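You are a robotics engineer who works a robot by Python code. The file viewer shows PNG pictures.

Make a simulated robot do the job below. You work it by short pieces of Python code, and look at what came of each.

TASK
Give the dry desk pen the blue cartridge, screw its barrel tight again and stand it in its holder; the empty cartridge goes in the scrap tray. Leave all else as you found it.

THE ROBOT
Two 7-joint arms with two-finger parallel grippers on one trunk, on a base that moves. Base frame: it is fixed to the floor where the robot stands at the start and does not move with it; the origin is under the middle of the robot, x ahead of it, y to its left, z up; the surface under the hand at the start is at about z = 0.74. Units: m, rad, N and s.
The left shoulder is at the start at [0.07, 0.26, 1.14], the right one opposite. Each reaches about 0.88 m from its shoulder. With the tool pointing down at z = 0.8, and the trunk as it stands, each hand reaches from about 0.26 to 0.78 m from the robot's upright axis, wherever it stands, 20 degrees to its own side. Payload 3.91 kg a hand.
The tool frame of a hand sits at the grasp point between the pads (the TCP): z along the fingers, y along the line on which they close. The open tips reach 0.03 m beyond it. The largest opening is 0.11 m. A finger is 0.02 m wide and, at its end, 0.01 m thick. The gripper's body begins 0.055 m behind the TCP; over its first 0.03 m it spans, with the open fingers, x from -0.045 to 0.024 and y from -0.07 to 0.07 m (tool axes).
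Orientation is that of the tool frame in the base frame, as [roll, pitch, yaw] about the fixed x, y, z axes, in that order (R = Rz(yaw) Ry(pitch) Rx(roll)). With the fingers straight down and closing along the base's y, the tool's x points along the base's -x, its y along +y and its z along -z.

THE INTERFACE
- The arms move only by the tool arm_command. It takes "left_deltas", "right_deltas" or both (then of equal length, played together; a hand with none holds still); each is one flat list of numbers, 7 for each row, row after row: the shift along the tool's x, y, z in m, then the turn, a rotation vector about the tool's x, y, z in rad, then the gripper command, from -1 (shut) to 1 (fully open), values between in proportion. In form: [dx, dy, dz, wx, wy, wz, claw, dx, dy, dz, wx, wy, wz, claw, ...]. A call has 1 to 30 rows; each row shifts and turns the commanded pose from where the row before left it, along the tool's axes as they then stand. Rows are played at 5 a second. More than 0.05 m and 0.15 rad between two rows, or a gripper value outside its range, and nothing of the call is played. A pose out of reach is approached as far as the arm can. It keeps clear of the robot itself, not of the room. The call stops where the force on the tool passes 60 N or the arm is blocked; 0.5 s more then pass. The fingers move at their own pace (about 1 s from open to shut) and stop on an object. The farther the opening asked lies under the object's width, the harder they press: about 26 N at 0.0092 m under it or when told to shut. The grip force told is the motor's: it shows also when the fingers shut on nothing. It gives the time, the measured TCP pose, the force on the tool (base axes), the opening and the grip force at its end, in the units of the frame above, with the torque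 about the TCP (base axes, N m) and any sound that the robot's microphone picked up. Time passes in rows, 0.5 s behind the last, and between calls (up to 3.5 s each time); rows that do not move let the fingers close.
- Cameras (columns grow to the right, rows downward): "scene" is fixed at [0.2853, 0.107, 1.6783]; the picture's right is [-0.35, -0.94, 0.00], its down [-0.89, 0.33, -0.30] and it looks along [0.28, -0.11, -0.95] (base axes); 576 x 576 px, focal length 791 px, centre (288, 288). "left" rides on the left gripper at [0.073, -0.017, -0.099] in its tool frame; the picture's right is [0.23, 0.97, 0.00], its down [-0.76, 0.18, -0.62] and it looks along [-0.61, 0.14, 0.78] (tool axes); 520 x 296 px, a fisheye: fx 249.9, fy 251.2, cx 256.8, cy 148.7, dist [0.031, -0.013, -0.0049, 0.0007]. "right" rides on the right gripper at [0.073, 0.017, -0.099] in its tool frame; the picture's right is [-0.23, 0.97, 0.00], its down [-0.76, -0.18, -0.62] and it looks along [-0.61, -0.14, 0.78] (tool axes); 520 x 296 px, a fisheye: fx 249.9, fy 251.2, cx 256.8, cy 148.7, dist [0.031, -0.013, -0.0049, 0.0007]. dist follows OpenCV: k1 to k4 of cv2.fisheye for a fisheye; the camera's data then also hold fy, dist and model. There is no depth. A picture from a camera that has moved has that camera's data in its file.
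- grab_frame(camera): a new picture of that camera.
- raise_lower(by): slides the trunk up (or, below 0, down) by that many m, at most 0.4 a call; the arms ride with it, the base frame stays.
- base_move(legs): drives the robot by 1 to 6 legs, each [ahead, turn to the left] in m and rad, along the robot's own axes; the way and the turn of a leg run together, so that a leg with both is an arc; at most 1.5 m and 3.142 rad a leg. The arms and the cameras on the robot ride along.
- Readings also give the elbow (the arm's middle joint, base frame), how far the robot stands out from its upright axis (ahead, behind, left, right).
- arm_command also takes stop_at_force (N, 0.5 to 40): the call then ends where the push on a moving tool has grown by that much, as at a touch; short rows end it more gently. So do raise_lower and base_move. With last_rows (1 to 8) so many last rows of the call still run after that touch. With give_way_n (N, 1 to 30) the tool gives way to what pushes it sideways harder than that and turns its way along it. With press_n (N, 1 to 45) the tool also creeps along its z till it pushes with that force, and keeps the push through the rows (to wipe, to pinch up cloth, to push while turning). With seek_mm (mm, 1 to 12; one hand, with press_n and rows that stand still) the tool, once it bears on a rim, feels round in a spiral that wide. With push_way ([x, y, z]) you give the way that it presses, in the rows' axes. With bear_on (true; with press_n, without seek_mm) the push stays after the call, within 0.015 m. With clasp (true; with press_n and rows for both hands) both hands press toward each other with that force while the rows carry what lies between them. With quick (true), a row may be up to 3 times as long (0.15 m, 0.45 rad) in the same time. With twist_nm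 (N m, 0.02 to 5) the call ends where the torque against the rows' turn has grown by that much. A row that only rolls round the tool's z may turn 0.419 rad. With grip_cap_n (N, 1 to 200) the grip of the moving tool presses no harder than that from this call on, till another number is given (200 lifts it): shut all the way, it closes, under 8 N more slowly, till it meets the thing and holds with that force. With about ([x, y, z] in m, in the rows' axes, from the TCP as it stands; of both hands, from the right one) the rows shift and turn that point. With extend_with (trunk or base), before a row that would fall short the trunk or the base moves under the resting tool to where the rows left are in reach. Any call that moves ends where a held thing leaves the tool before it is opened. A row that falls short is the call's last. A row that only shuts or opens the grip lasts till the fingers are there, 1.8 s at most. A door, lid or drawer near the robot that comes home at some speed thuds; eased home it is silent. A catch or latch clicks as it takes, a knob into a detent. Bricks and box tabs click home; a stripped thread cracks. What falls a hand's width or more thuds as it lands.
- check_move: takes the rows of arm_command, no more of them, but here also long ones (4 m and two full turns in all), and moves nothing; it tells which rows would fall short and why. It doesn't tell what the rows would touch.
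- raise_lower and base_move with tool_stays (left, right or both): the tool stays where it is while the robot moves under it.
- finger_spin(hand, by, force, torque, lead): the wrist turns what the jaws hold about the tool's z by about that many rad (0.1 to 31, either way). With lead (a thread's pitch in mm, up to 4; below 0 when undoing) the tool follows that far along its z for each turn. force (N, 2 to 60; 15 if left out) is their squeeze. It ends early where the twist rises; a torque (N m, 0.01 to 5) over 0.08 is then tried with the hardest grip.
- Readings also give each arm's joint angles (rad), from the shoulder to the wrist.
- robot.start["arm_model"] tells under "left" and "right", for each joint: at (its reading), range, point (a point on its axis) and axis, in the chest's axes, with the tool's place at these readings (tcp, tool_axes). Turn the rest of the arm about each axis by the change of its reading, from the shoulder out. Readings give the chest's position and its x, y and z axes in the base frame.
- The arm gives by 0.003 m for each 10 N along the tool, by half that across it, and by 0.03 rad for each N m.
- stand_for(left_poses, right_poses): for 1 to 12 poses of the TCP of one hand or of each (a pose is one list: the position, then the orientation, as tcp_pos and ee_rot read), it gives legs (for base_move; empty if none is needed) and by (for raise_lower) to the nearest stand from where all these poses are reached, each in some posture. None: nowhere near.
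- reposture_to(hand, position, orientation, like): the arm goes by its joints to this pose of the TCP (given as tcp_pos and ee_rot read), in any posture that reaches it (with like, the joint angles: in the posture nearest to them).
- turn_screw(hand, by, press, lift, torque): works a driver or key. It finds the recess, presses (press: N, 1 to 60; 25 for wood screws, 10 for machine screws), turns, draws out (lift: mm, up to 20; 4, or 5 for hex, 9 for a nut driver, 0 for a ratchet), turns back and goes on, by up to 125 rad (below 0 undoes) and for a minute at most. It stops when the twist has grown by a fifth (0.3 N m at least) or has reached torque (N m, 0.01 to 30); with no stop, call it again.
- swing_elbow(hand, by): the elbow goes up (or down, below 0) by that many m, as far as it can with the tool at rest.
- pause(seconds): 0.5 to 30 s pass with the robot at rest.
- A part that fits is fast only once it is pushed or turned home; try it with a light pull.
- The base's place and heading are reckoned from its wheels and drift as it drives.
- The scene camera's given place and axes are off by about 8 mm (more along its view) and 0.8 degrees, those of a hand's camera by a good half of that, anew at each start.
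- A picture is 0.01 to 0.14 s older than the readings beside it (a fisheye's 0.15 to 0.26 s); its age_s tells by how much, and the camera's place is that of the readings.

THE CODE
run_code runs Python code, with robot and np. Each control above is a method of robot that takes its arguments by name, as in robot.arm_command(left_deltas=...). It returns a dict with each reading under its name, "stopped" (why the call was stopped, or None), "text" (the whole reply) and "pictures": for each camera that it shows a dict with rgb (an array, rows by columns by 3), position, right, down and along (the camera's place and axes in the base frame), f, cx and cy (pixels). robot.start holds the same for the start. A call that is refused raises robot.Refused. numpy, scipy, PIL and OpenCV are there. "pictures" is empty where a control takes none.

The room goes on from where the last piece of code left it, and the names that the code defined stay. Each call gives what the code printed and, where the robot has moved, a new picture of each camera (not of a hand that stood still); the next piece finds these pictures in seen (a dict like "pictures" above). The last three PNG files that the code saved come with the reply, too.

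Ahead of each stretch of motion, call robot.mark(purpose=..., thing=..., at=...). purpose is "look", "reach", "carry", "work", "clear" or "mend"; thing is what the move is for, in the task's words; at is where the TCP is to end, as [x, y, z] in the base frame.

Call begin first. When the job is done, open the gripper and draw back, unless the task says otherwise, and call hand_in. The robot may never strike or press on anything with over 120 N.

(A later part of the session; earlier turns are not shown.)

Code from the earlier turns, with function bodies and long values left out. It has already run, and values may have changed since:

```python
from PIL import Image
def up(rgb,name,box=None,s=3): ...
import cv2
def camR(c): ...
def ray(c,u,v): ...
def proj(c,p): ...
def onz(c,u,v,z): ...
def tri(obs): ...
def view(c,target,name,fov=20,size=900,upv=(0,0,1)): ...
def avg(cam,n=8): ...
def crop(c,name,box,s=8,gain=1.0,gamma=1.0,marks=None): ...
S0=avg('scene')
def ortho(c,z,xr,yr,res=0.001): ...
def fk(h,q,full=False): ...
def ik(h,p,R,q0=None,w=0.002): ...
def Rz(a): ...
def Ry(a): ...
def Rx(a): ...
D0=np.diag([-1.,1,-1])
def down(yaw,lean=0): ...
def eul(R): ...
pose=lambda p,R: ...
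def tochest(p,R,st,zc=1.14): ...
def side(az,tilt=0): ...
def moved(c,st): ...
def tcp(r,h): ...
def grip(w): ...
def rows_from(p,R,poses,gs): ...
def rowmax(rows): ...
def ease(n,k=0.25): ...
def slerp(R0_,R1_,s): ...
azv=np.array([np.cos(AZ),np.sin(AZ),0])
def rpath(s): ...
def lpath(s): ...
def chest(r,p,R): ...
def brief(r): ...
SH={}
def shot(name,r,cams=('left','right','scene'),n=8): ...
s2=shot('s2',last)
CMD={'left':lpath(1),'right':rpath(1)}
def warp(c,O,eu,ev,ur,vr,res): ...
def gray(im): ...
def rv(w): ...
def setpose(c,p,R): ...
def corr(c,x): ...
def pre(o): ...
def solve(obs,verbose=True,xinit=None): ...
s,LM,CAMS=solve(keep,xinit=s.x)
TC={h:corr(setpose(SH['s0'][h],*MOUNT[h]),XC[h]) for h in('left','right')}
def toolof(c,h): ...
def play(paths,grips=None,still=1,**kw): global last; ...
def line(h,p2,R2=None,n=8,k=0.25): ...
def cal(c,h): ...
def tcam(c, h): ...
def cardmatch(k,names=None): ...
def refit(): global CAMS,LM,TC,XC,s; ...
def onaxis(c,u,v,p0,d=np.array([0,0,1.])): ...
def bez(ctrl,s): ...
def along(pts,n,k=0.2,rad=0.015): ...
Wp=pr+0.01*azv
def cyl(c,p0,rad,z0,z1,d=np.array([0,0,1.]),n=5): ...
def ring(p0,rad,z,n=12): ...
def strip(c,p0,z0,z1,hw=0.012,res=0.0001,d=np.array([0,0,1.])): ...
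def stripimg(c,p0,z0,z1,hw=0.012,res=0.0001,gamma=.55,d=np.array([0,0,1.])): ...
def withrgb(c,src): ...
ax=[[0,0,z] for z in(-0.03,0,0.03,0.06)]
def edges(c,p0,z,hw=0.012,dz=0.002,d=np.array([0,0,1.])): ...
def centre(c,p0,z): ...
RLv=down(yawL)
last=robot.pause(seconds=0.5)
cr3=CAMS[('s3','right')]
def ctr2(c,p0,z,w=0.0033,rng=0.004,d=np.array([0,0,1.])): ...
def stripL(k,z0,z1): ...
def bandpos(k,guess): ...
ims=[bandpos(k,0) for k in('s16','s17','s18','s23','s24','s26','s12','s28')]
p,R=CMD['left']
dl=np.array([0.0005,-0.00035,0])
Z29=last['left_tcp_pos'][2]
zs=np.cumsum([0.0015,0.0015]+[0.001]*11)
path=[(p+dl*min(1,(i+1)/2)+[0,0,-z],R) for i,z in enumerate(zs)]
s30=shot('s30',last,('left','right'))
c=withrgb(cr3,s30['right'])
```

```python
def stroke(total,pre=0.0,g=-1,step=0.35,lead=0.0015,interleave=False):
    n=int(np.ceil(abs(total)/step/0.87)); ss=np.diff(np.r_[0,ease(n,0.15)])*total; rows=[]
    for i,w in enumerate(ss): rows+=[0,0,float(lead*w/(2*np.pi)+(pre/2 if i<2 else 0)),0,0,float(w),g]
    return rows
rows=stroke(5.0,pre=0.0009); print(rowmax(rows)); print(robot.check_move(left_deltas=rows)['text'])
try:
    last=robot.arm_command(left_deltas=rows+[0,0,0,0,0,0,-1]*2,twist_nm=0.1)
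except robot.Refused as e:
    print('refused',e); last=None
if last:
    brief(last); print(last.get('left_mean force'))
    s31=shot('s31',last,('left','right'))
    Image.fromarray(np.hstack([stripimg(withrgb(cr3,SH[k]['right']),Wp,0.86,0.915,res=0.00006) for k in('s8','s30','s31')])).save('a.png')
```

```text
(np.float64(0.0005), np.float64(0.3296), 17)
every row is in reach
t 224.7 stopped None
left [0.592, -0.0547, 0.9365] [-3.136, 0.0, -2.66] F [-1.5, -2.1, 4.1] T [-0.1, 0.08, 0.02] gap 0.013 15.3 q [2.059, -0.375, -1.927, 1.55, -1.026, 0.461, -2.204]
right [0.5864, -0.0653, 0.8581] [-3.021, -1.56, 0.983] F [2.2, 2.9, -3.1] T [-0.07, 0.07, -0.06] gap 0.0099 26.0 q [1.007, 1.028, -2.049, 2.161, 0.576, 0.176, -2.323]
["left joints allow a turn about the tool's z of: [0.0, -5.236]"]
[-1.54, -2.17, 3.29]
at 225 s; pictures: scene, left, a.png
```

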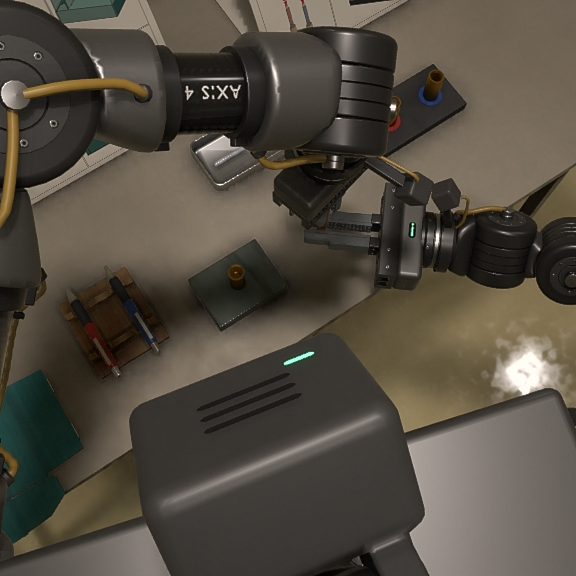

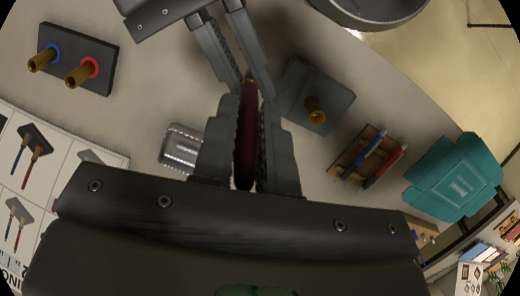

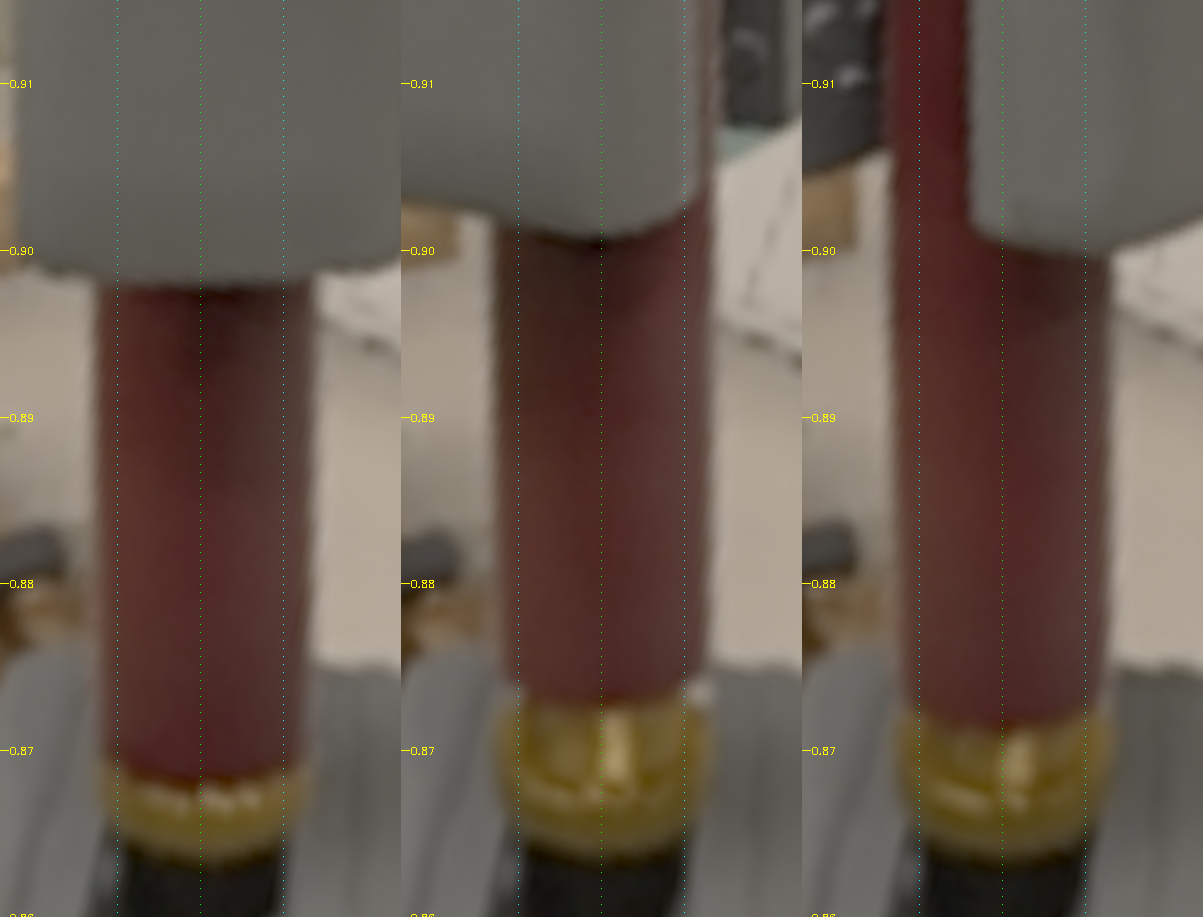

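```python
def back(total,rise=0.0):
    g=grip(0.022)
    last_=robot.arm_command(left_deltas=[0,0,0,0,0,0,g]+stroke(-total,pre=-rise,g=g,step=0.4,lead=0)+[0,0,0,0,0,0,g]+[0,0,0,0,0,0,-1],grip_cap_n=15)
    return last_
for i in range(2):
    last=back(5.0,0.0009 if i==0 else 0); brief(last)
    if last['stopped']: break
    last=robot.arm_command(left_deltas=stroke(5.0,pre=0.0002),twist_nm=0.1); brief(last)
    if last['stopped']: break
s32=shot('s32',last,('left','right'))
Image.fromarray(np.hstack([stripimg(withrgb(cr3,SH[k]['right']),Wp,0.86,0.915,res=0.00006) for k in('s8','s31','s32')])).save('a.png')
```

```text
t 230.9 stopped None
left [0.5922, -0.0549, 0.9367] [3.14, 0.004, 2.348] F [-1.2, 1.0, 0.1] T [0.04, 0.13, 0.0] gap 0.0131 15.1 q [1.929, -0.353, -1.759, 1.497, -1.279, 0.353, 2.702]
right [0.5874, -0.0654, 0.8581] [2.826, -1.565, 1.418] F [0.6, -1.1, 0.3] T [0.0, -0.1, -0.01] gap 0.0099 25.7 q [1.007, 1.031, -2.049, 2.164, 0.579, 0.182, -2.327]
["left joints allow a turn about the tool's z of: [1.222, -0.349]"]
t 234.6 stopped None
left [0.5926, -0.0548, 0.9348] [-3.138, -0.004, -2.658] F [1.4, -0.2, 0.4] T [-0.06, -0.03, -0.02] gap 0.0131 15.0 q [2.063, -0.377, -1.936, 1.552, -1.014, 0.464, -2.199]
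right [0.5869, -0.0649, 0.858] [-3.119, -1.564, 1.081] F [-1.1, 1.1, -0.6] T [0.01, -0.03, 0.0] gap 0.0099 26.3 q [1.005, 1.03, -2.049, 2.162, 0.579, 0.182, -2.327]
["left joints allow a turn about the tool's z of: [0.0, -5.236]"]
t 239.5 stopped None
left [0.593, -0.0549, 0.9347] [-3.137, 0.001, 2.346] F [0.1, 0.5, 0.1] T [0.02, 0.0, 0.0] gap 0.0131 15.4 q [1.936, -0.353, -1.78, 1.501, -1.248, 0.367, 2.707]
right [0.5873, -0.0653, 0.8584] [-2.924, -1.562, 0.884] F [-0.6, -0.5, 0.5] T [0.01, 0.01, -0.01] gap 0.0099 25.3 q [1.007, 1.031, -2.049, 2.162, 0.579, 0.18, -2.323]
["left joints allow a turn about the tool's z of: [1.222, -0.349]"]
t 243.3 stopped None
left [0.5937, -0.0548, 0.9328] [-3.135, -0.007, -2.661] F [-0.7, -1.6, 0.3] T [-0.01, -0.02, -0.01] gap 0.0131 15.3 q [2.047, -0.372, -1.923, 1.548, -1.033, 0.452, -2.211]
right [0.5876, -0.0646, 0.8587] [-3.046, -1.56, 1.009] F [0.8, 1.8, 0.3] T [-0.09, 0.07, 0.04] gap 0.0099 25.8 q [1.007, 1.03, -2.049, 2.161, 0.578, 0.178, -2.325]
["left joints allow a turn about the tool's z of: [0.0, -5.236]"]
at 243 s; pictures: scene, left, a.png
```

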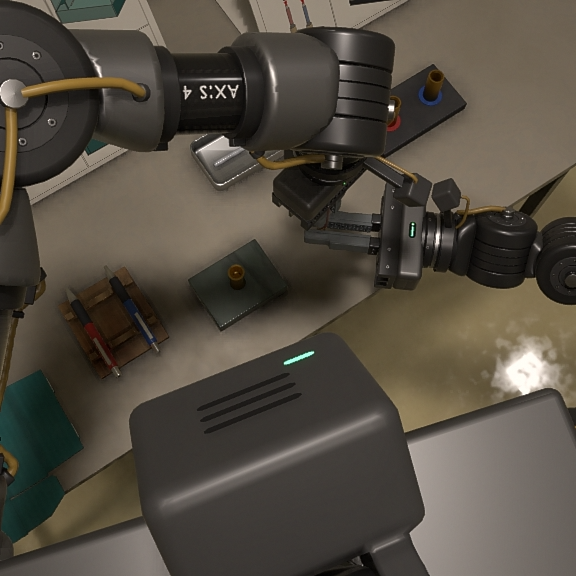

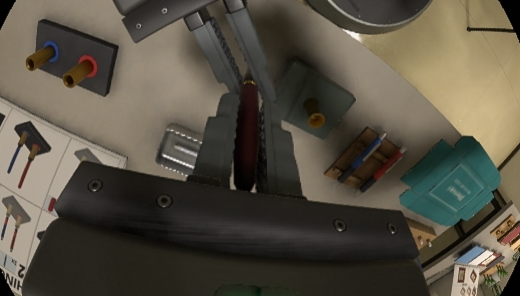

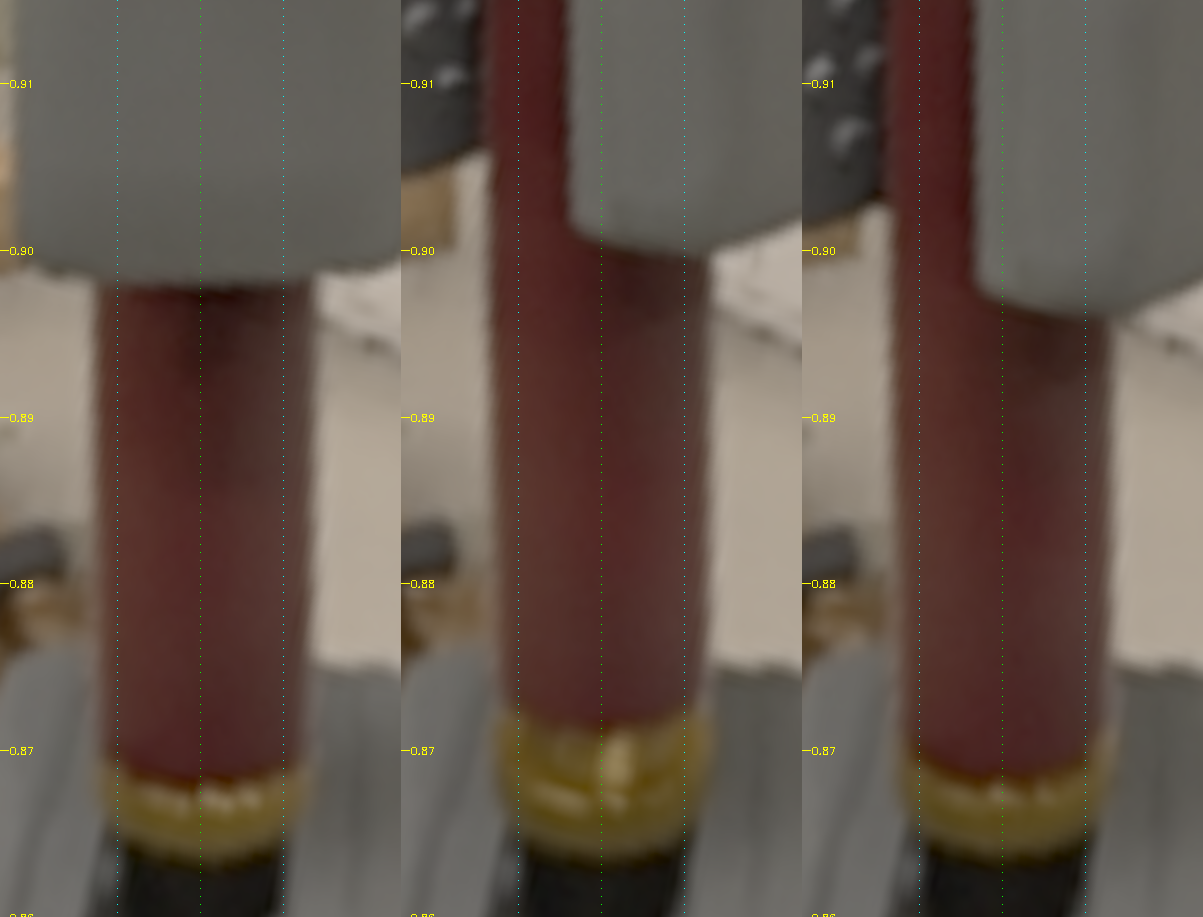

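```python
g=grip(0.022)
last=robot.arm_command(left_deltas=[0,0,0,0,0,0,g]+stroke(-4.6,g=g,step=0.4,lead=0)); brief(last)
last=robot.finger_spin(hand='left',by=6,force=15,lead=1.5); brief(last)
s33=shot('s33',last,('left','right'))
Image.fromarray(np.hstack([stripimg(withrgb(cr3,SH[k]['right']),Wp,0.815,0.895,res=0.00007) for k in('s8','s32','s33')])).save('a.png')
```

```text
t 247.2 stopped None
left [0.5908, -0.0561, 0.9336] [3.139, 0.001, 1.946] F [-0.6, -0.4, -0.3] T [0.02, -0.03, 0.0] gap 0.0223 0.0 q [1.939, -0.358, -1.794, 1.504, -1.236, 0.365, 2.313]
right [0.5867, -0.0646, 0.8582] [-3.07, -1.563, 1.034] F [0.5, -1.3, 0.0] T [-0.02, -0.01, 0.0] gap 0.0099 26.3 q [1.005, 1.03, -2.049, 2.161, 0.579, 0.182, -2.325]
["left joints allow a turn about the tool's z of: [1.047, -0.698]"]
t 285.6 stopped it turns too hard, or the strokes slip, at about 0.14 N m
left [0.5919, -0.0559, 0.9317] [3.137, -0.009, 1.703] F [-0.5, -0.1, -0.2] T [0.01, 0.0, 0.02] gap 0.0222 0.0 q [1.815, -0.358, -1.646, 1.443, -1.447, 0.248, 1.991]
right [0.587, -0.0644, 0.8582] [-3.032, -1.564, 0.993] F [-0.5, 1.0, -0.6] T [0.0, 0.01, 0.0] gap 0.01 26.3 q [1.005, 1.03, -2.049, 2.161, 0.579, 0.182, -2.325]
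['fingers rolled: 4.189', 'strokes: 6', 'stopped: it turns too hard, or the strokes slip, at about 0.14 N m']
at 286 s; pictures: scene, left, a.png
```

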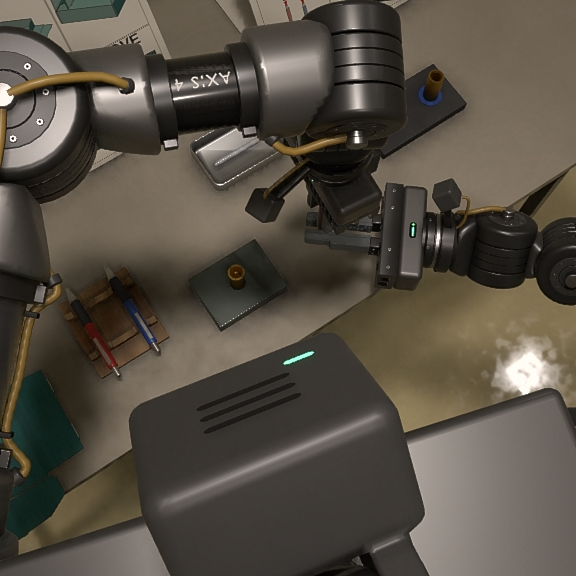

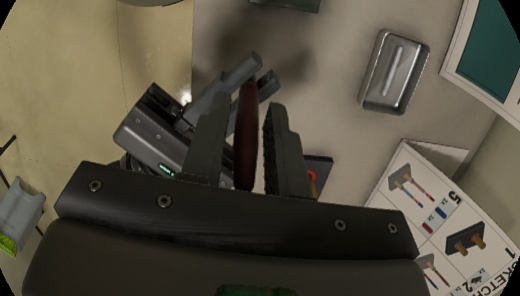

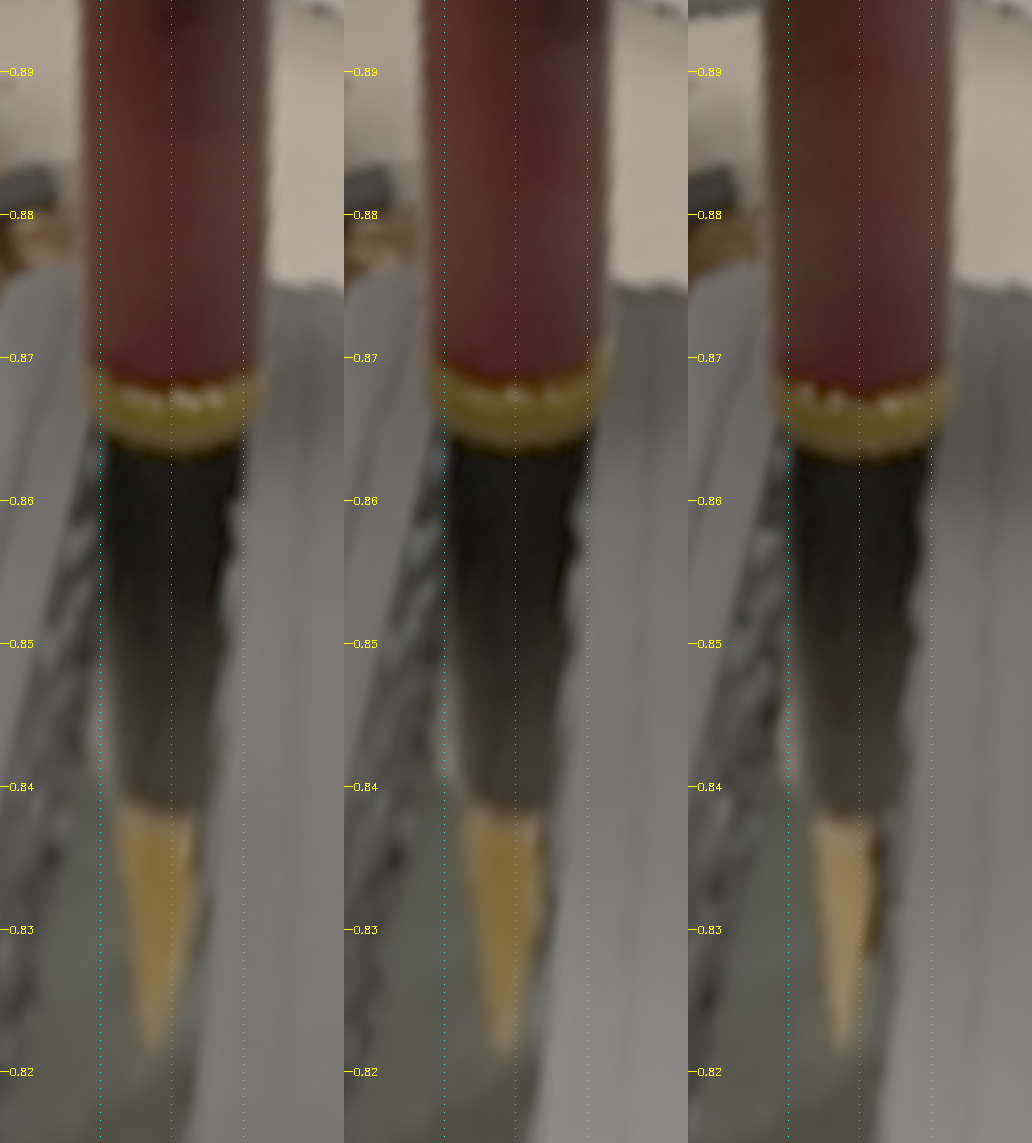

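```python
CMD['left']=tcp(last,'left'); CMD['right']=tcp(last,'right')
p,R=CMD['left']
robot.mark(purpose='reach',thing='desk pen',at=list(p))
play({'left':[(p,R)]},{'left':-1},still=1,grip_cap_n=15)
s34=shot('s34',last,('left','right'))
if 0.011<last['left_finger_gap']<0.014:
    yawL2=eul(R@D0)[2]; Rv=down(yawL2); print(yawL2)
    p2,R2=CMD['right']
    robot.mark(purpose='clear',thing='desk pen section',at=list(p2))
    play({'right':[(p2,R2)]},{'right':grip(0.034)},still=0)
    tgt=np.array([0.597,0.0495,p[2]-0.018])
    pts=along([p,p+0.04*azv,np.r_[tgt[:2],p[2]-0.008],tgt],10,rad=[0.02,0.012])
    robot.mark(purpose='carry',thing='desk pen to its holder',at=list(tgt))
    play({'left':[(q,slerp(R,Rv,min(1,(i+1)/6))) for i,q in enumerate(pts)],'right':line('right',p2-0.05*azv,n=10)},{'right':[grip(0.034+0.046*min(1,(i+1)/6)) for i in range(10)]},still=2)
    s35=shot('s35',last)
    cl=cal(s35['left'],'left'); cr=cal(s35['right'],'right')
    crop(cl,'a.png',(210,30,290,205),6,gamma=.55,marks=proj(TC['left'],ax+[[0,0,0.108],[0,0,0.116]]))
    crop(cr,'b.png',(180,20,280,160),8,gamma=.6,marks=proj(cr,[LM['rim'],LM['foot'],LM['rim']+[0,0,0.03]]))
```

```text
t 286.8 stopped None
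left [0.5918, -0.0556, 0.9321] [3.138, -0.009, 1.703] F [0.4, 1.4, 1.8] T [-0.02, 0.01, -0.01] gap 0.0132 15.3 q [1.815, -0.358, -1.646, 1.442, -1.449, 0.25, 1.991]
right [0.587, -0.0646, 0.8581] [-2.919, -1.565, 0.881] F [0.0, 0.2, -0.8] T [0.02, -0.01, -0.01] gap 0.01 25.8 q [1.005, 1.03, -2.049, 2.159, 0.579, 0.183, -2.325]
["left joints allow a turn about the tool's z of: [2.269, -0.873]"]
-1.4385926535897933
t 287.7 stopped None
left [0.5919, -0.0557, 0.9319] [3.137, -0.009, 1.703] F [0.5, 0.0, 0.4] T [-0.03, 0.0, 0.01] gap 0.0132 15.5 q [1.815, -0.358, -1.646, 1.442, -1.449, 0.248, 1.991]
right [0.5867, -0.0657, 0.8584] [-2.871, -1.564, 0.832] F [-0.4, -0.6, -1.0] T [-0.04, -0.02, -0.04] gap 0.0338 0.0 q [1.004, 1.028, -2.049, 2.162, 0.579, 0.18, -2.325]
["right joints allow a turn about the tool's z of: [5.236, -0.698]"]
t 290.2 stopped None
left [0.5972, 0.05, 0.9139] [-3.14, -0.002, 1.703] F [-0.3, 0.1, -0.2] T [-0.01, -0.03, 0.03] gap 0.0132 15.3 q [1.906, -0.091, -1.819, 1.873, -1.206, 0.239, 2.15]
right [0.5632, -0.1112, 0.8587] [-2.712, -1.562, 0.675] F [0.2, 0.8, 0.5] T [-0.01, -0.01, -0.01] gap 0.0799 0.1 q [0.995, 1.166, -2.07, 2.178, 0.564, 0.304, -2.328]
["left joints allow a turn about the tool's z of: [5.236, -0.873]", "right joints allow a turn about the tool's z of: [5.236, -0.698]"]
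at 290 s; pictures: scene, right, left, a.png, b.png
```

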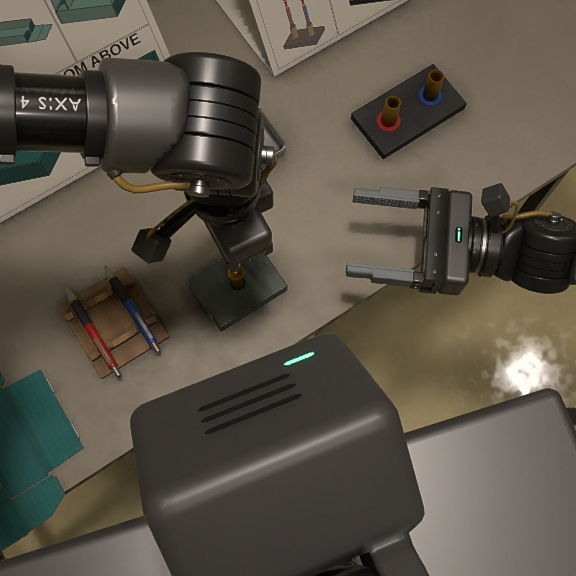

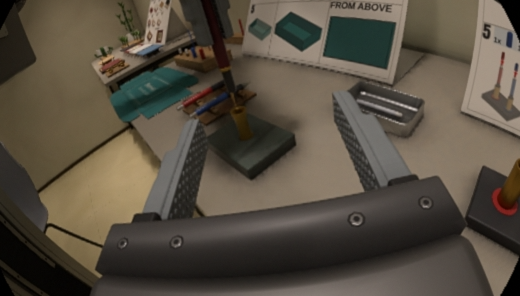

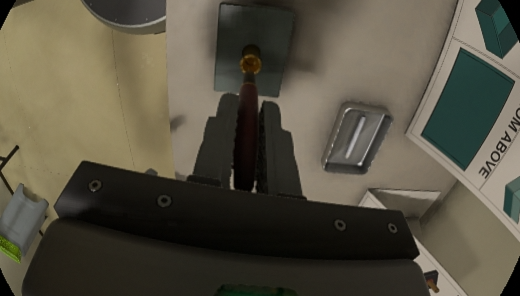

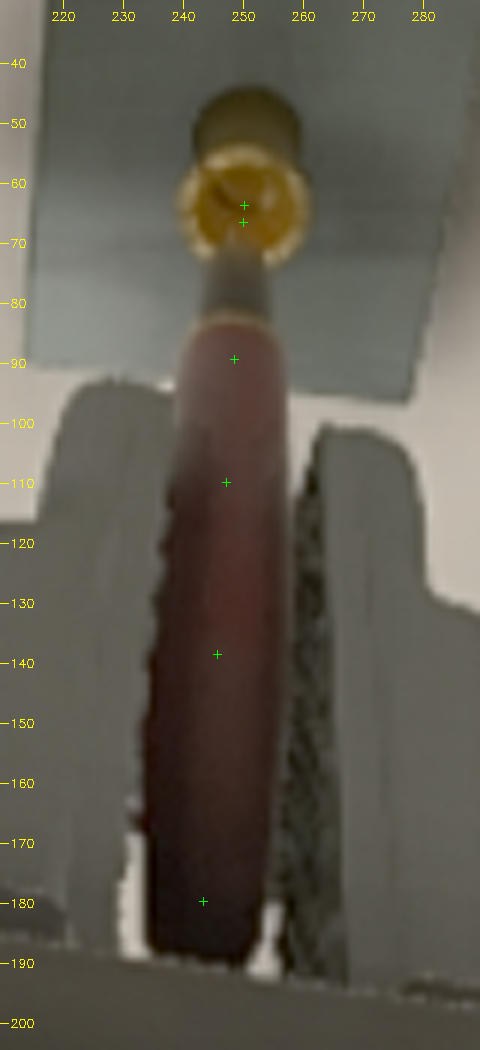

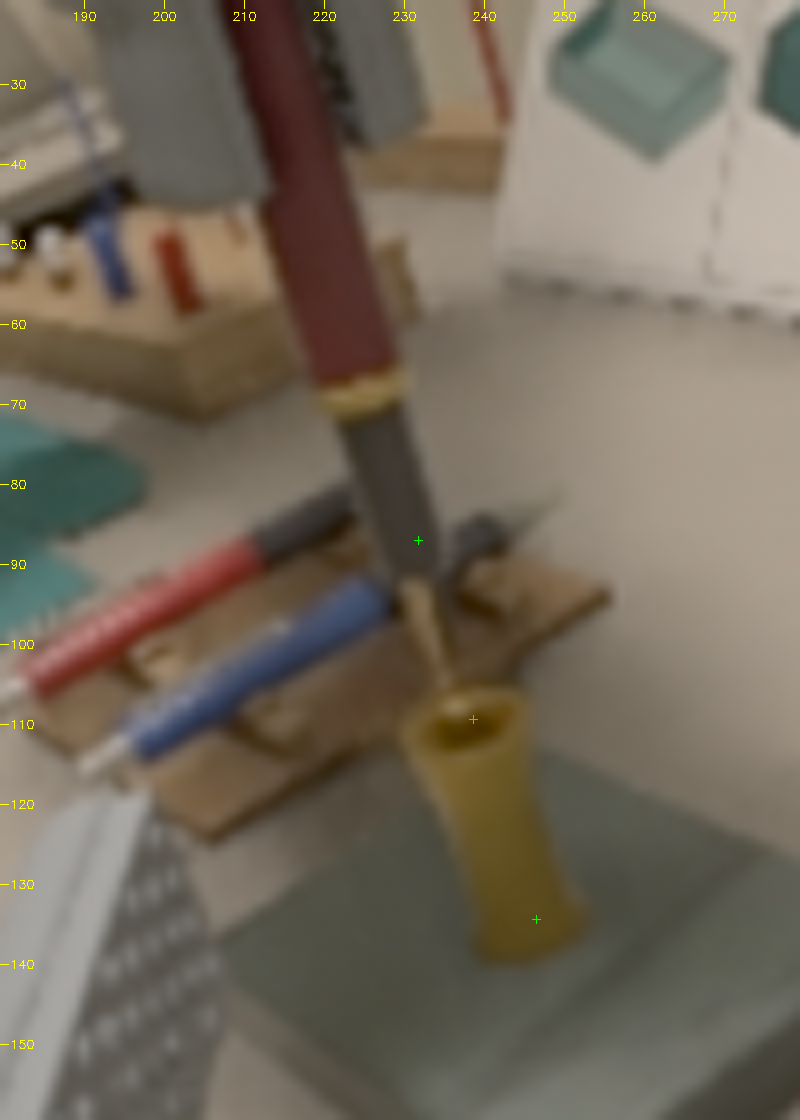

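```python
cr=cal(s35['right'],'right'); print('band now',onaxis(cr,225,67.5,LM['rim']),'rim',onaxis(cr,237.8,109.5,LM['rim']))
p,R=CMD['left']; dl=np.array([0.0005,0,0]); Z35=last['left_tcp_pos'][2]
zs=np.cumsum([0.003]+[0.005]*4+[0.003]*4+[0.0012]*11); print(zs[-1])
path=[(p+dl*min(1,(i+1)/2)+[0,0,-z],R) for i,z in enumerate(zs)]; P35=p+dl
robot.mark(purpose='carry',thing='desk pen to its holder',at=list(p+dl+[0,0,-0.044]))
play({'left':path},still=0,stop_at_force=4)
print('descended',Z35-last['left_tcp_pos'][2])
s36=shot('s36',last)
cr=cal(s36['right'],'right')
Image.fromarray(np.hstack([stripimg(withrgb(CAMS[('s2','right')],s2['right']),LM['rim'],0.755,0.85,res=0.0001),stripimg(cal(s35['right'],'right'),LM['rim'],0.755,0.85,res=0.0001),stripimg(cr,LM['rim'],0.755,0.85,res=0.0001)])).save('a.png')
Image.fromarray(np.hstack([crop(SH[k]['left'],None,(215,40,285,205),6,gamma=.55) for k in('s35','s36')])).save('b.png')
```

```text
band now (array([0.5966, 0.0489, 0.853 ]), array([ 0.0007, -0.0002,  0.    ])) rim (array([0.5966, 0.0489, 0.7987]), array([ 0.001 , -0.0003,  0.    ]))
0.0482
t 294.1 stopped stopped in row 17 (left hand): the force on the tool changed by as much as was asked; the commanded pose now lies on the row's line, as far along as the tool got
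left [0.5966, 0.0486, 0.8729] [-3.14, -0.002, 1.703] F [0.2, 0.7, 1.2] T [0.05, 0.01, 0.02] gap 0.0132 15.3 q [1.826, -0.108, -1.873, 1.852, -1.187, 0.155, 2.136]
right [0.5631, -0.1109, 0.8586] [-2.704, -1.564, 0.667] F [0.4, -0.5, 0.3] T [0.01, -0.03, -0.02] gap 0.0799 0.1 q [0.995, 1.166, -2.07, 2.178, 0.564, 0.304, -2.328]
["left joints allow a turn about the tool's z of: [5.236, -0.873]", "stopped in row 17 (left hand): the force on the tool changed by as much as was asked; the commanded pose now lies on the row's line, as far along as the tool got"]
descended 0.041000000000000036
at 294 s; pictures: scene, left, a.png, b.png
```

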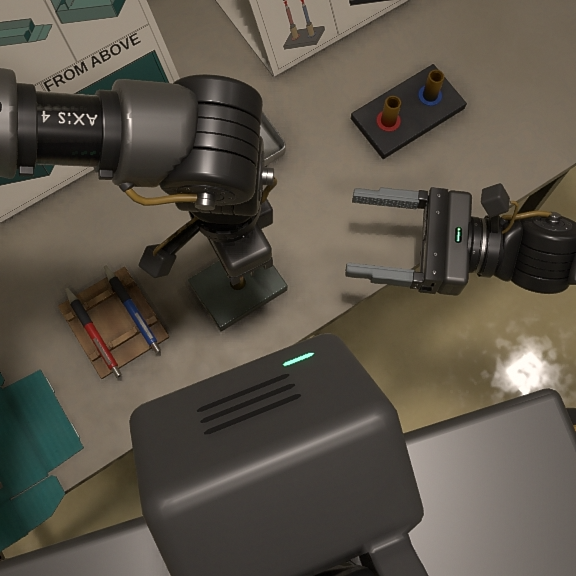

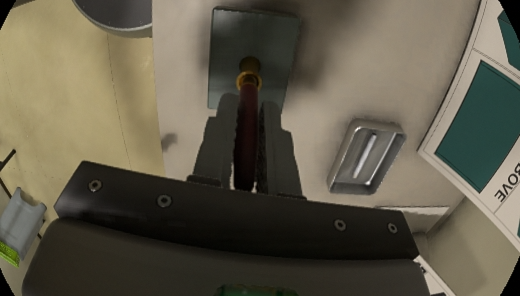

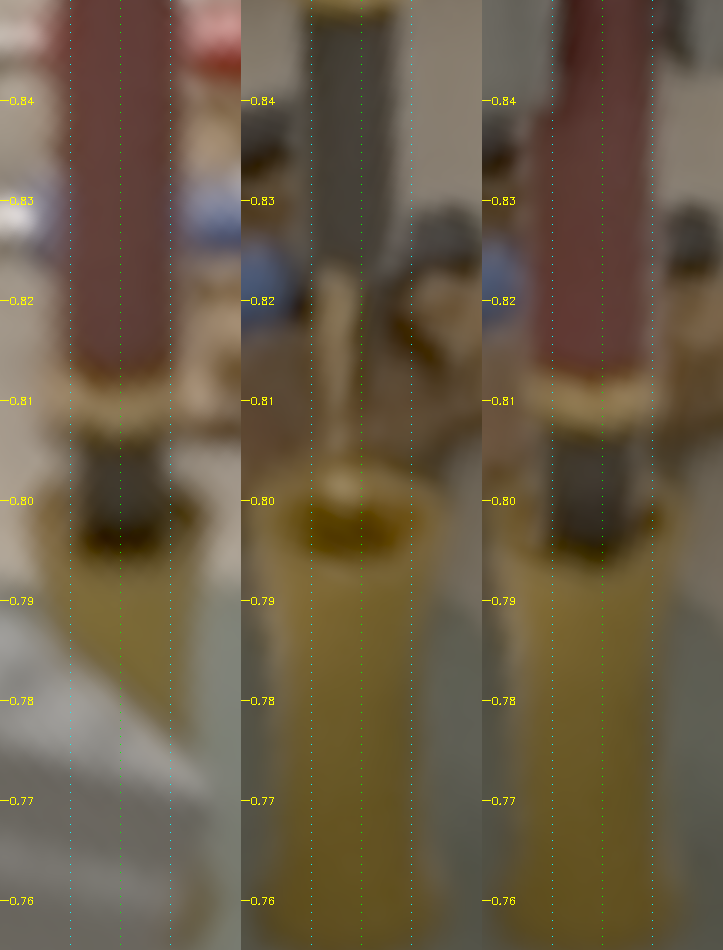

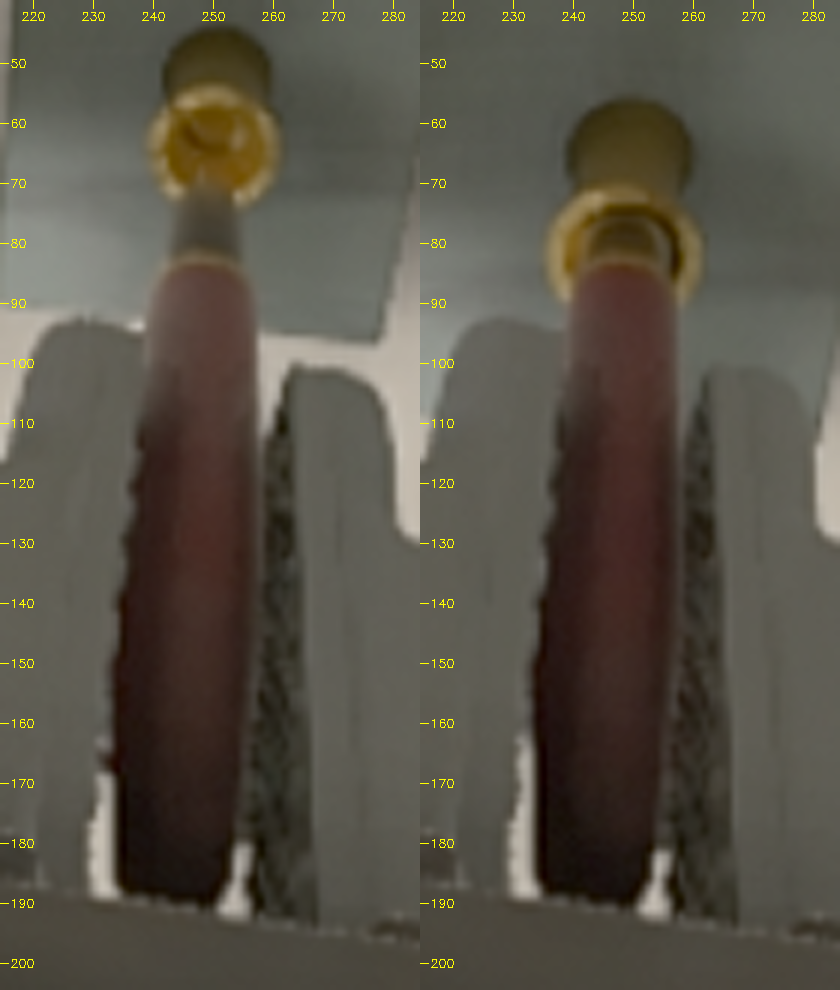

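```python
CMD['left']=(np.r_[P35[:2],last['left_tcp_pos'][2]],CMD['left'][1])
p,R=CMD['left']; tgt=np.array([0.56,0.19,1.0])
robot.mark(purpose='clear',thing='desk pen',at=list(tgt))
play({'left':[(p,R)]},{'left':grip(0.034)},still=0)
pts=along([p,np.r_[p[:2],0.99],tgt],12,rad=[0.05])
play({'left':[(q,R) for q in pts]},{'left':[grip(0.034+0.076*min(1,(i+1)/9)) for i in range(12)]},still=2)
s37=shot('s37',last)
Image.fromarray(np.hstack([np.clip(S0['rgb'],0,255),np.clip(s37['scene']['rgb'],0,255)]).astype(np.uint8)).resize((1728,864),Image.LANCZOS).save('a.png')
cr=cal(s37['right'],'right')
Image.fromarray(np.hstack([stripimg(withrgb(CAMS[('s2','right')],s2['right']),LM['rim'],0.755,0.915,res=0.00015),stripimg(cr,LM['rim'],0.755,0.915,res=0.00015)])).save('b.png')
crop(cr,'c.png',(160,0,440,180),5,gamma=.7)
```

```text
t 294.9 stopped None
left [0.5967, 0.0484, 0.8728] [-3.14, -0.002, 1.703] F [0.3, 0.4, 0.4] T [-0.02, 0.03, 0.03] gap 0.0341 0.1 q [1.826, -0.108, -1.873, 1.852, -1.187, 0.155, 2.136]
right [0.5632, -0.1111, 0.8587] [-2.714, -1.563, 0.676] F [0.0, -0.9, -0.1] T [-0.01, 0.0, 0.0] gap 0.0799 0.0 q [0.995, 1.166, -2.07, 2.178, 0.564, 0.304, -2.328]
["left joints allow a turn about the tool's z of: [5.236, -0.873]"]
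t 297.7 stopped None
left [0.5571, 0.1902, 0.9992] [-3.138, 0.002, 1.704] F [0.6, -0.2, -0.5] T [0.01, 0.01, -0.04] gap 0.1101 0.0 q [2.103, 0.3, -1.693, 2.349, -1.227, 0.386, 2.272]
right [0.5632, -0.111, 0.8586] [-2.701, -1.563, 0.66] F [0.4, 0.3, 0.4] T [0.0, -0.03, -0.01] gap 0.0799 0.1 q [0.995, 1.166, -2.07, 2.178, 0.564, 0.304, -2.328]
["left joints allow a turn about the tool's z of: [5.236, -0.698]"]
at 298 s; pictures: scene, left, a.png, b.png, c.png
```

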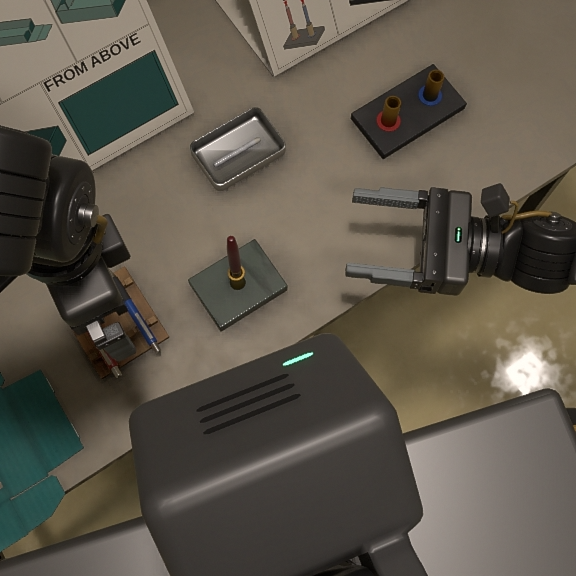

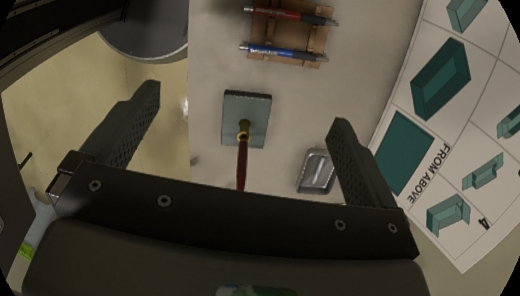

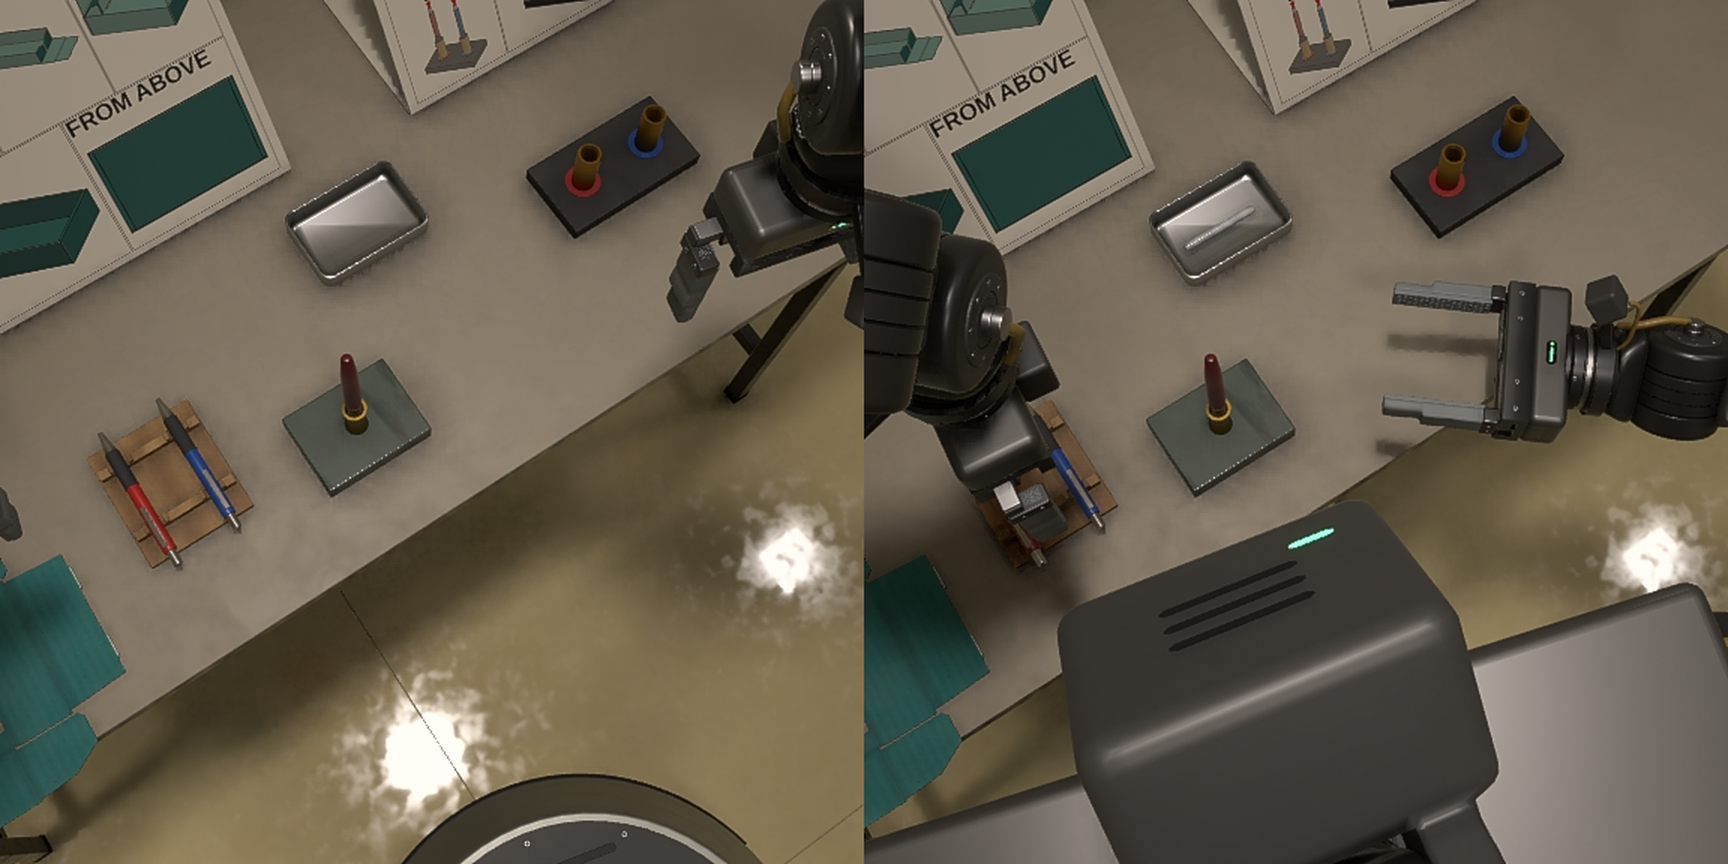

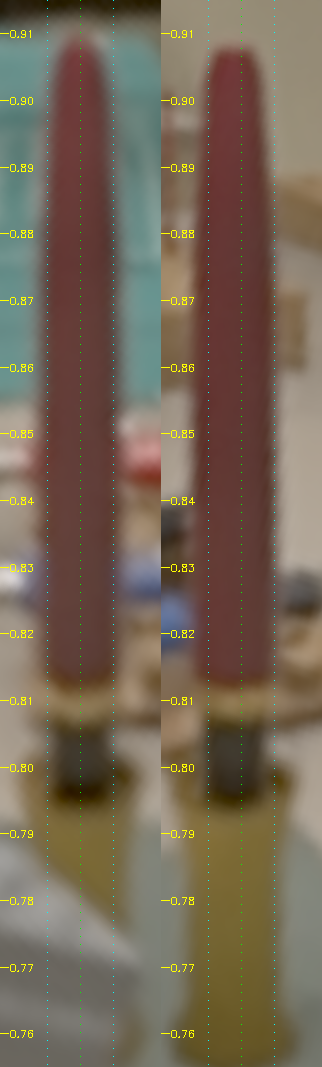

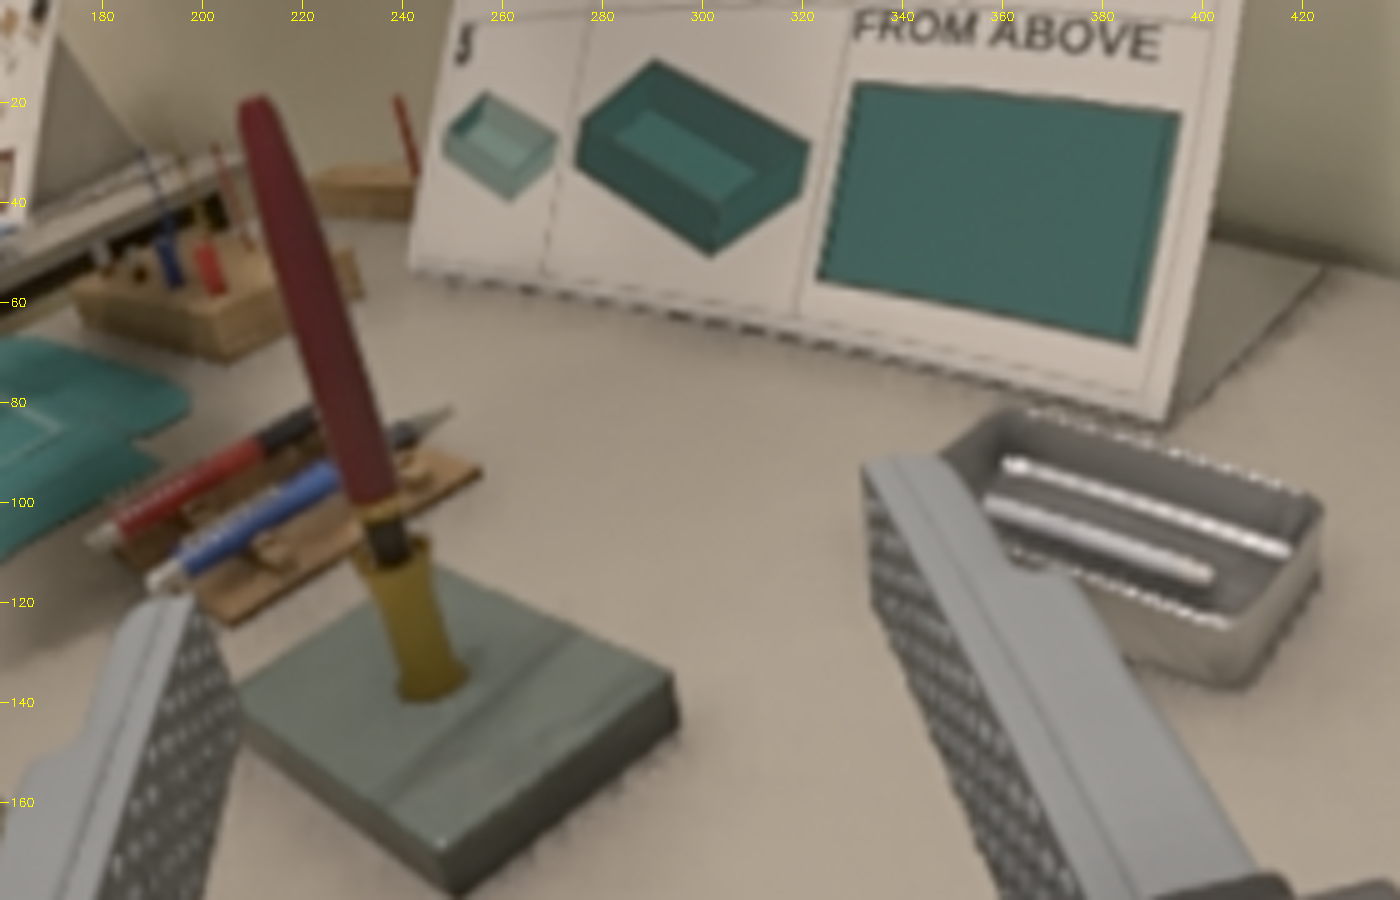

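Request:
hand_in()

```text
Handed in.
```

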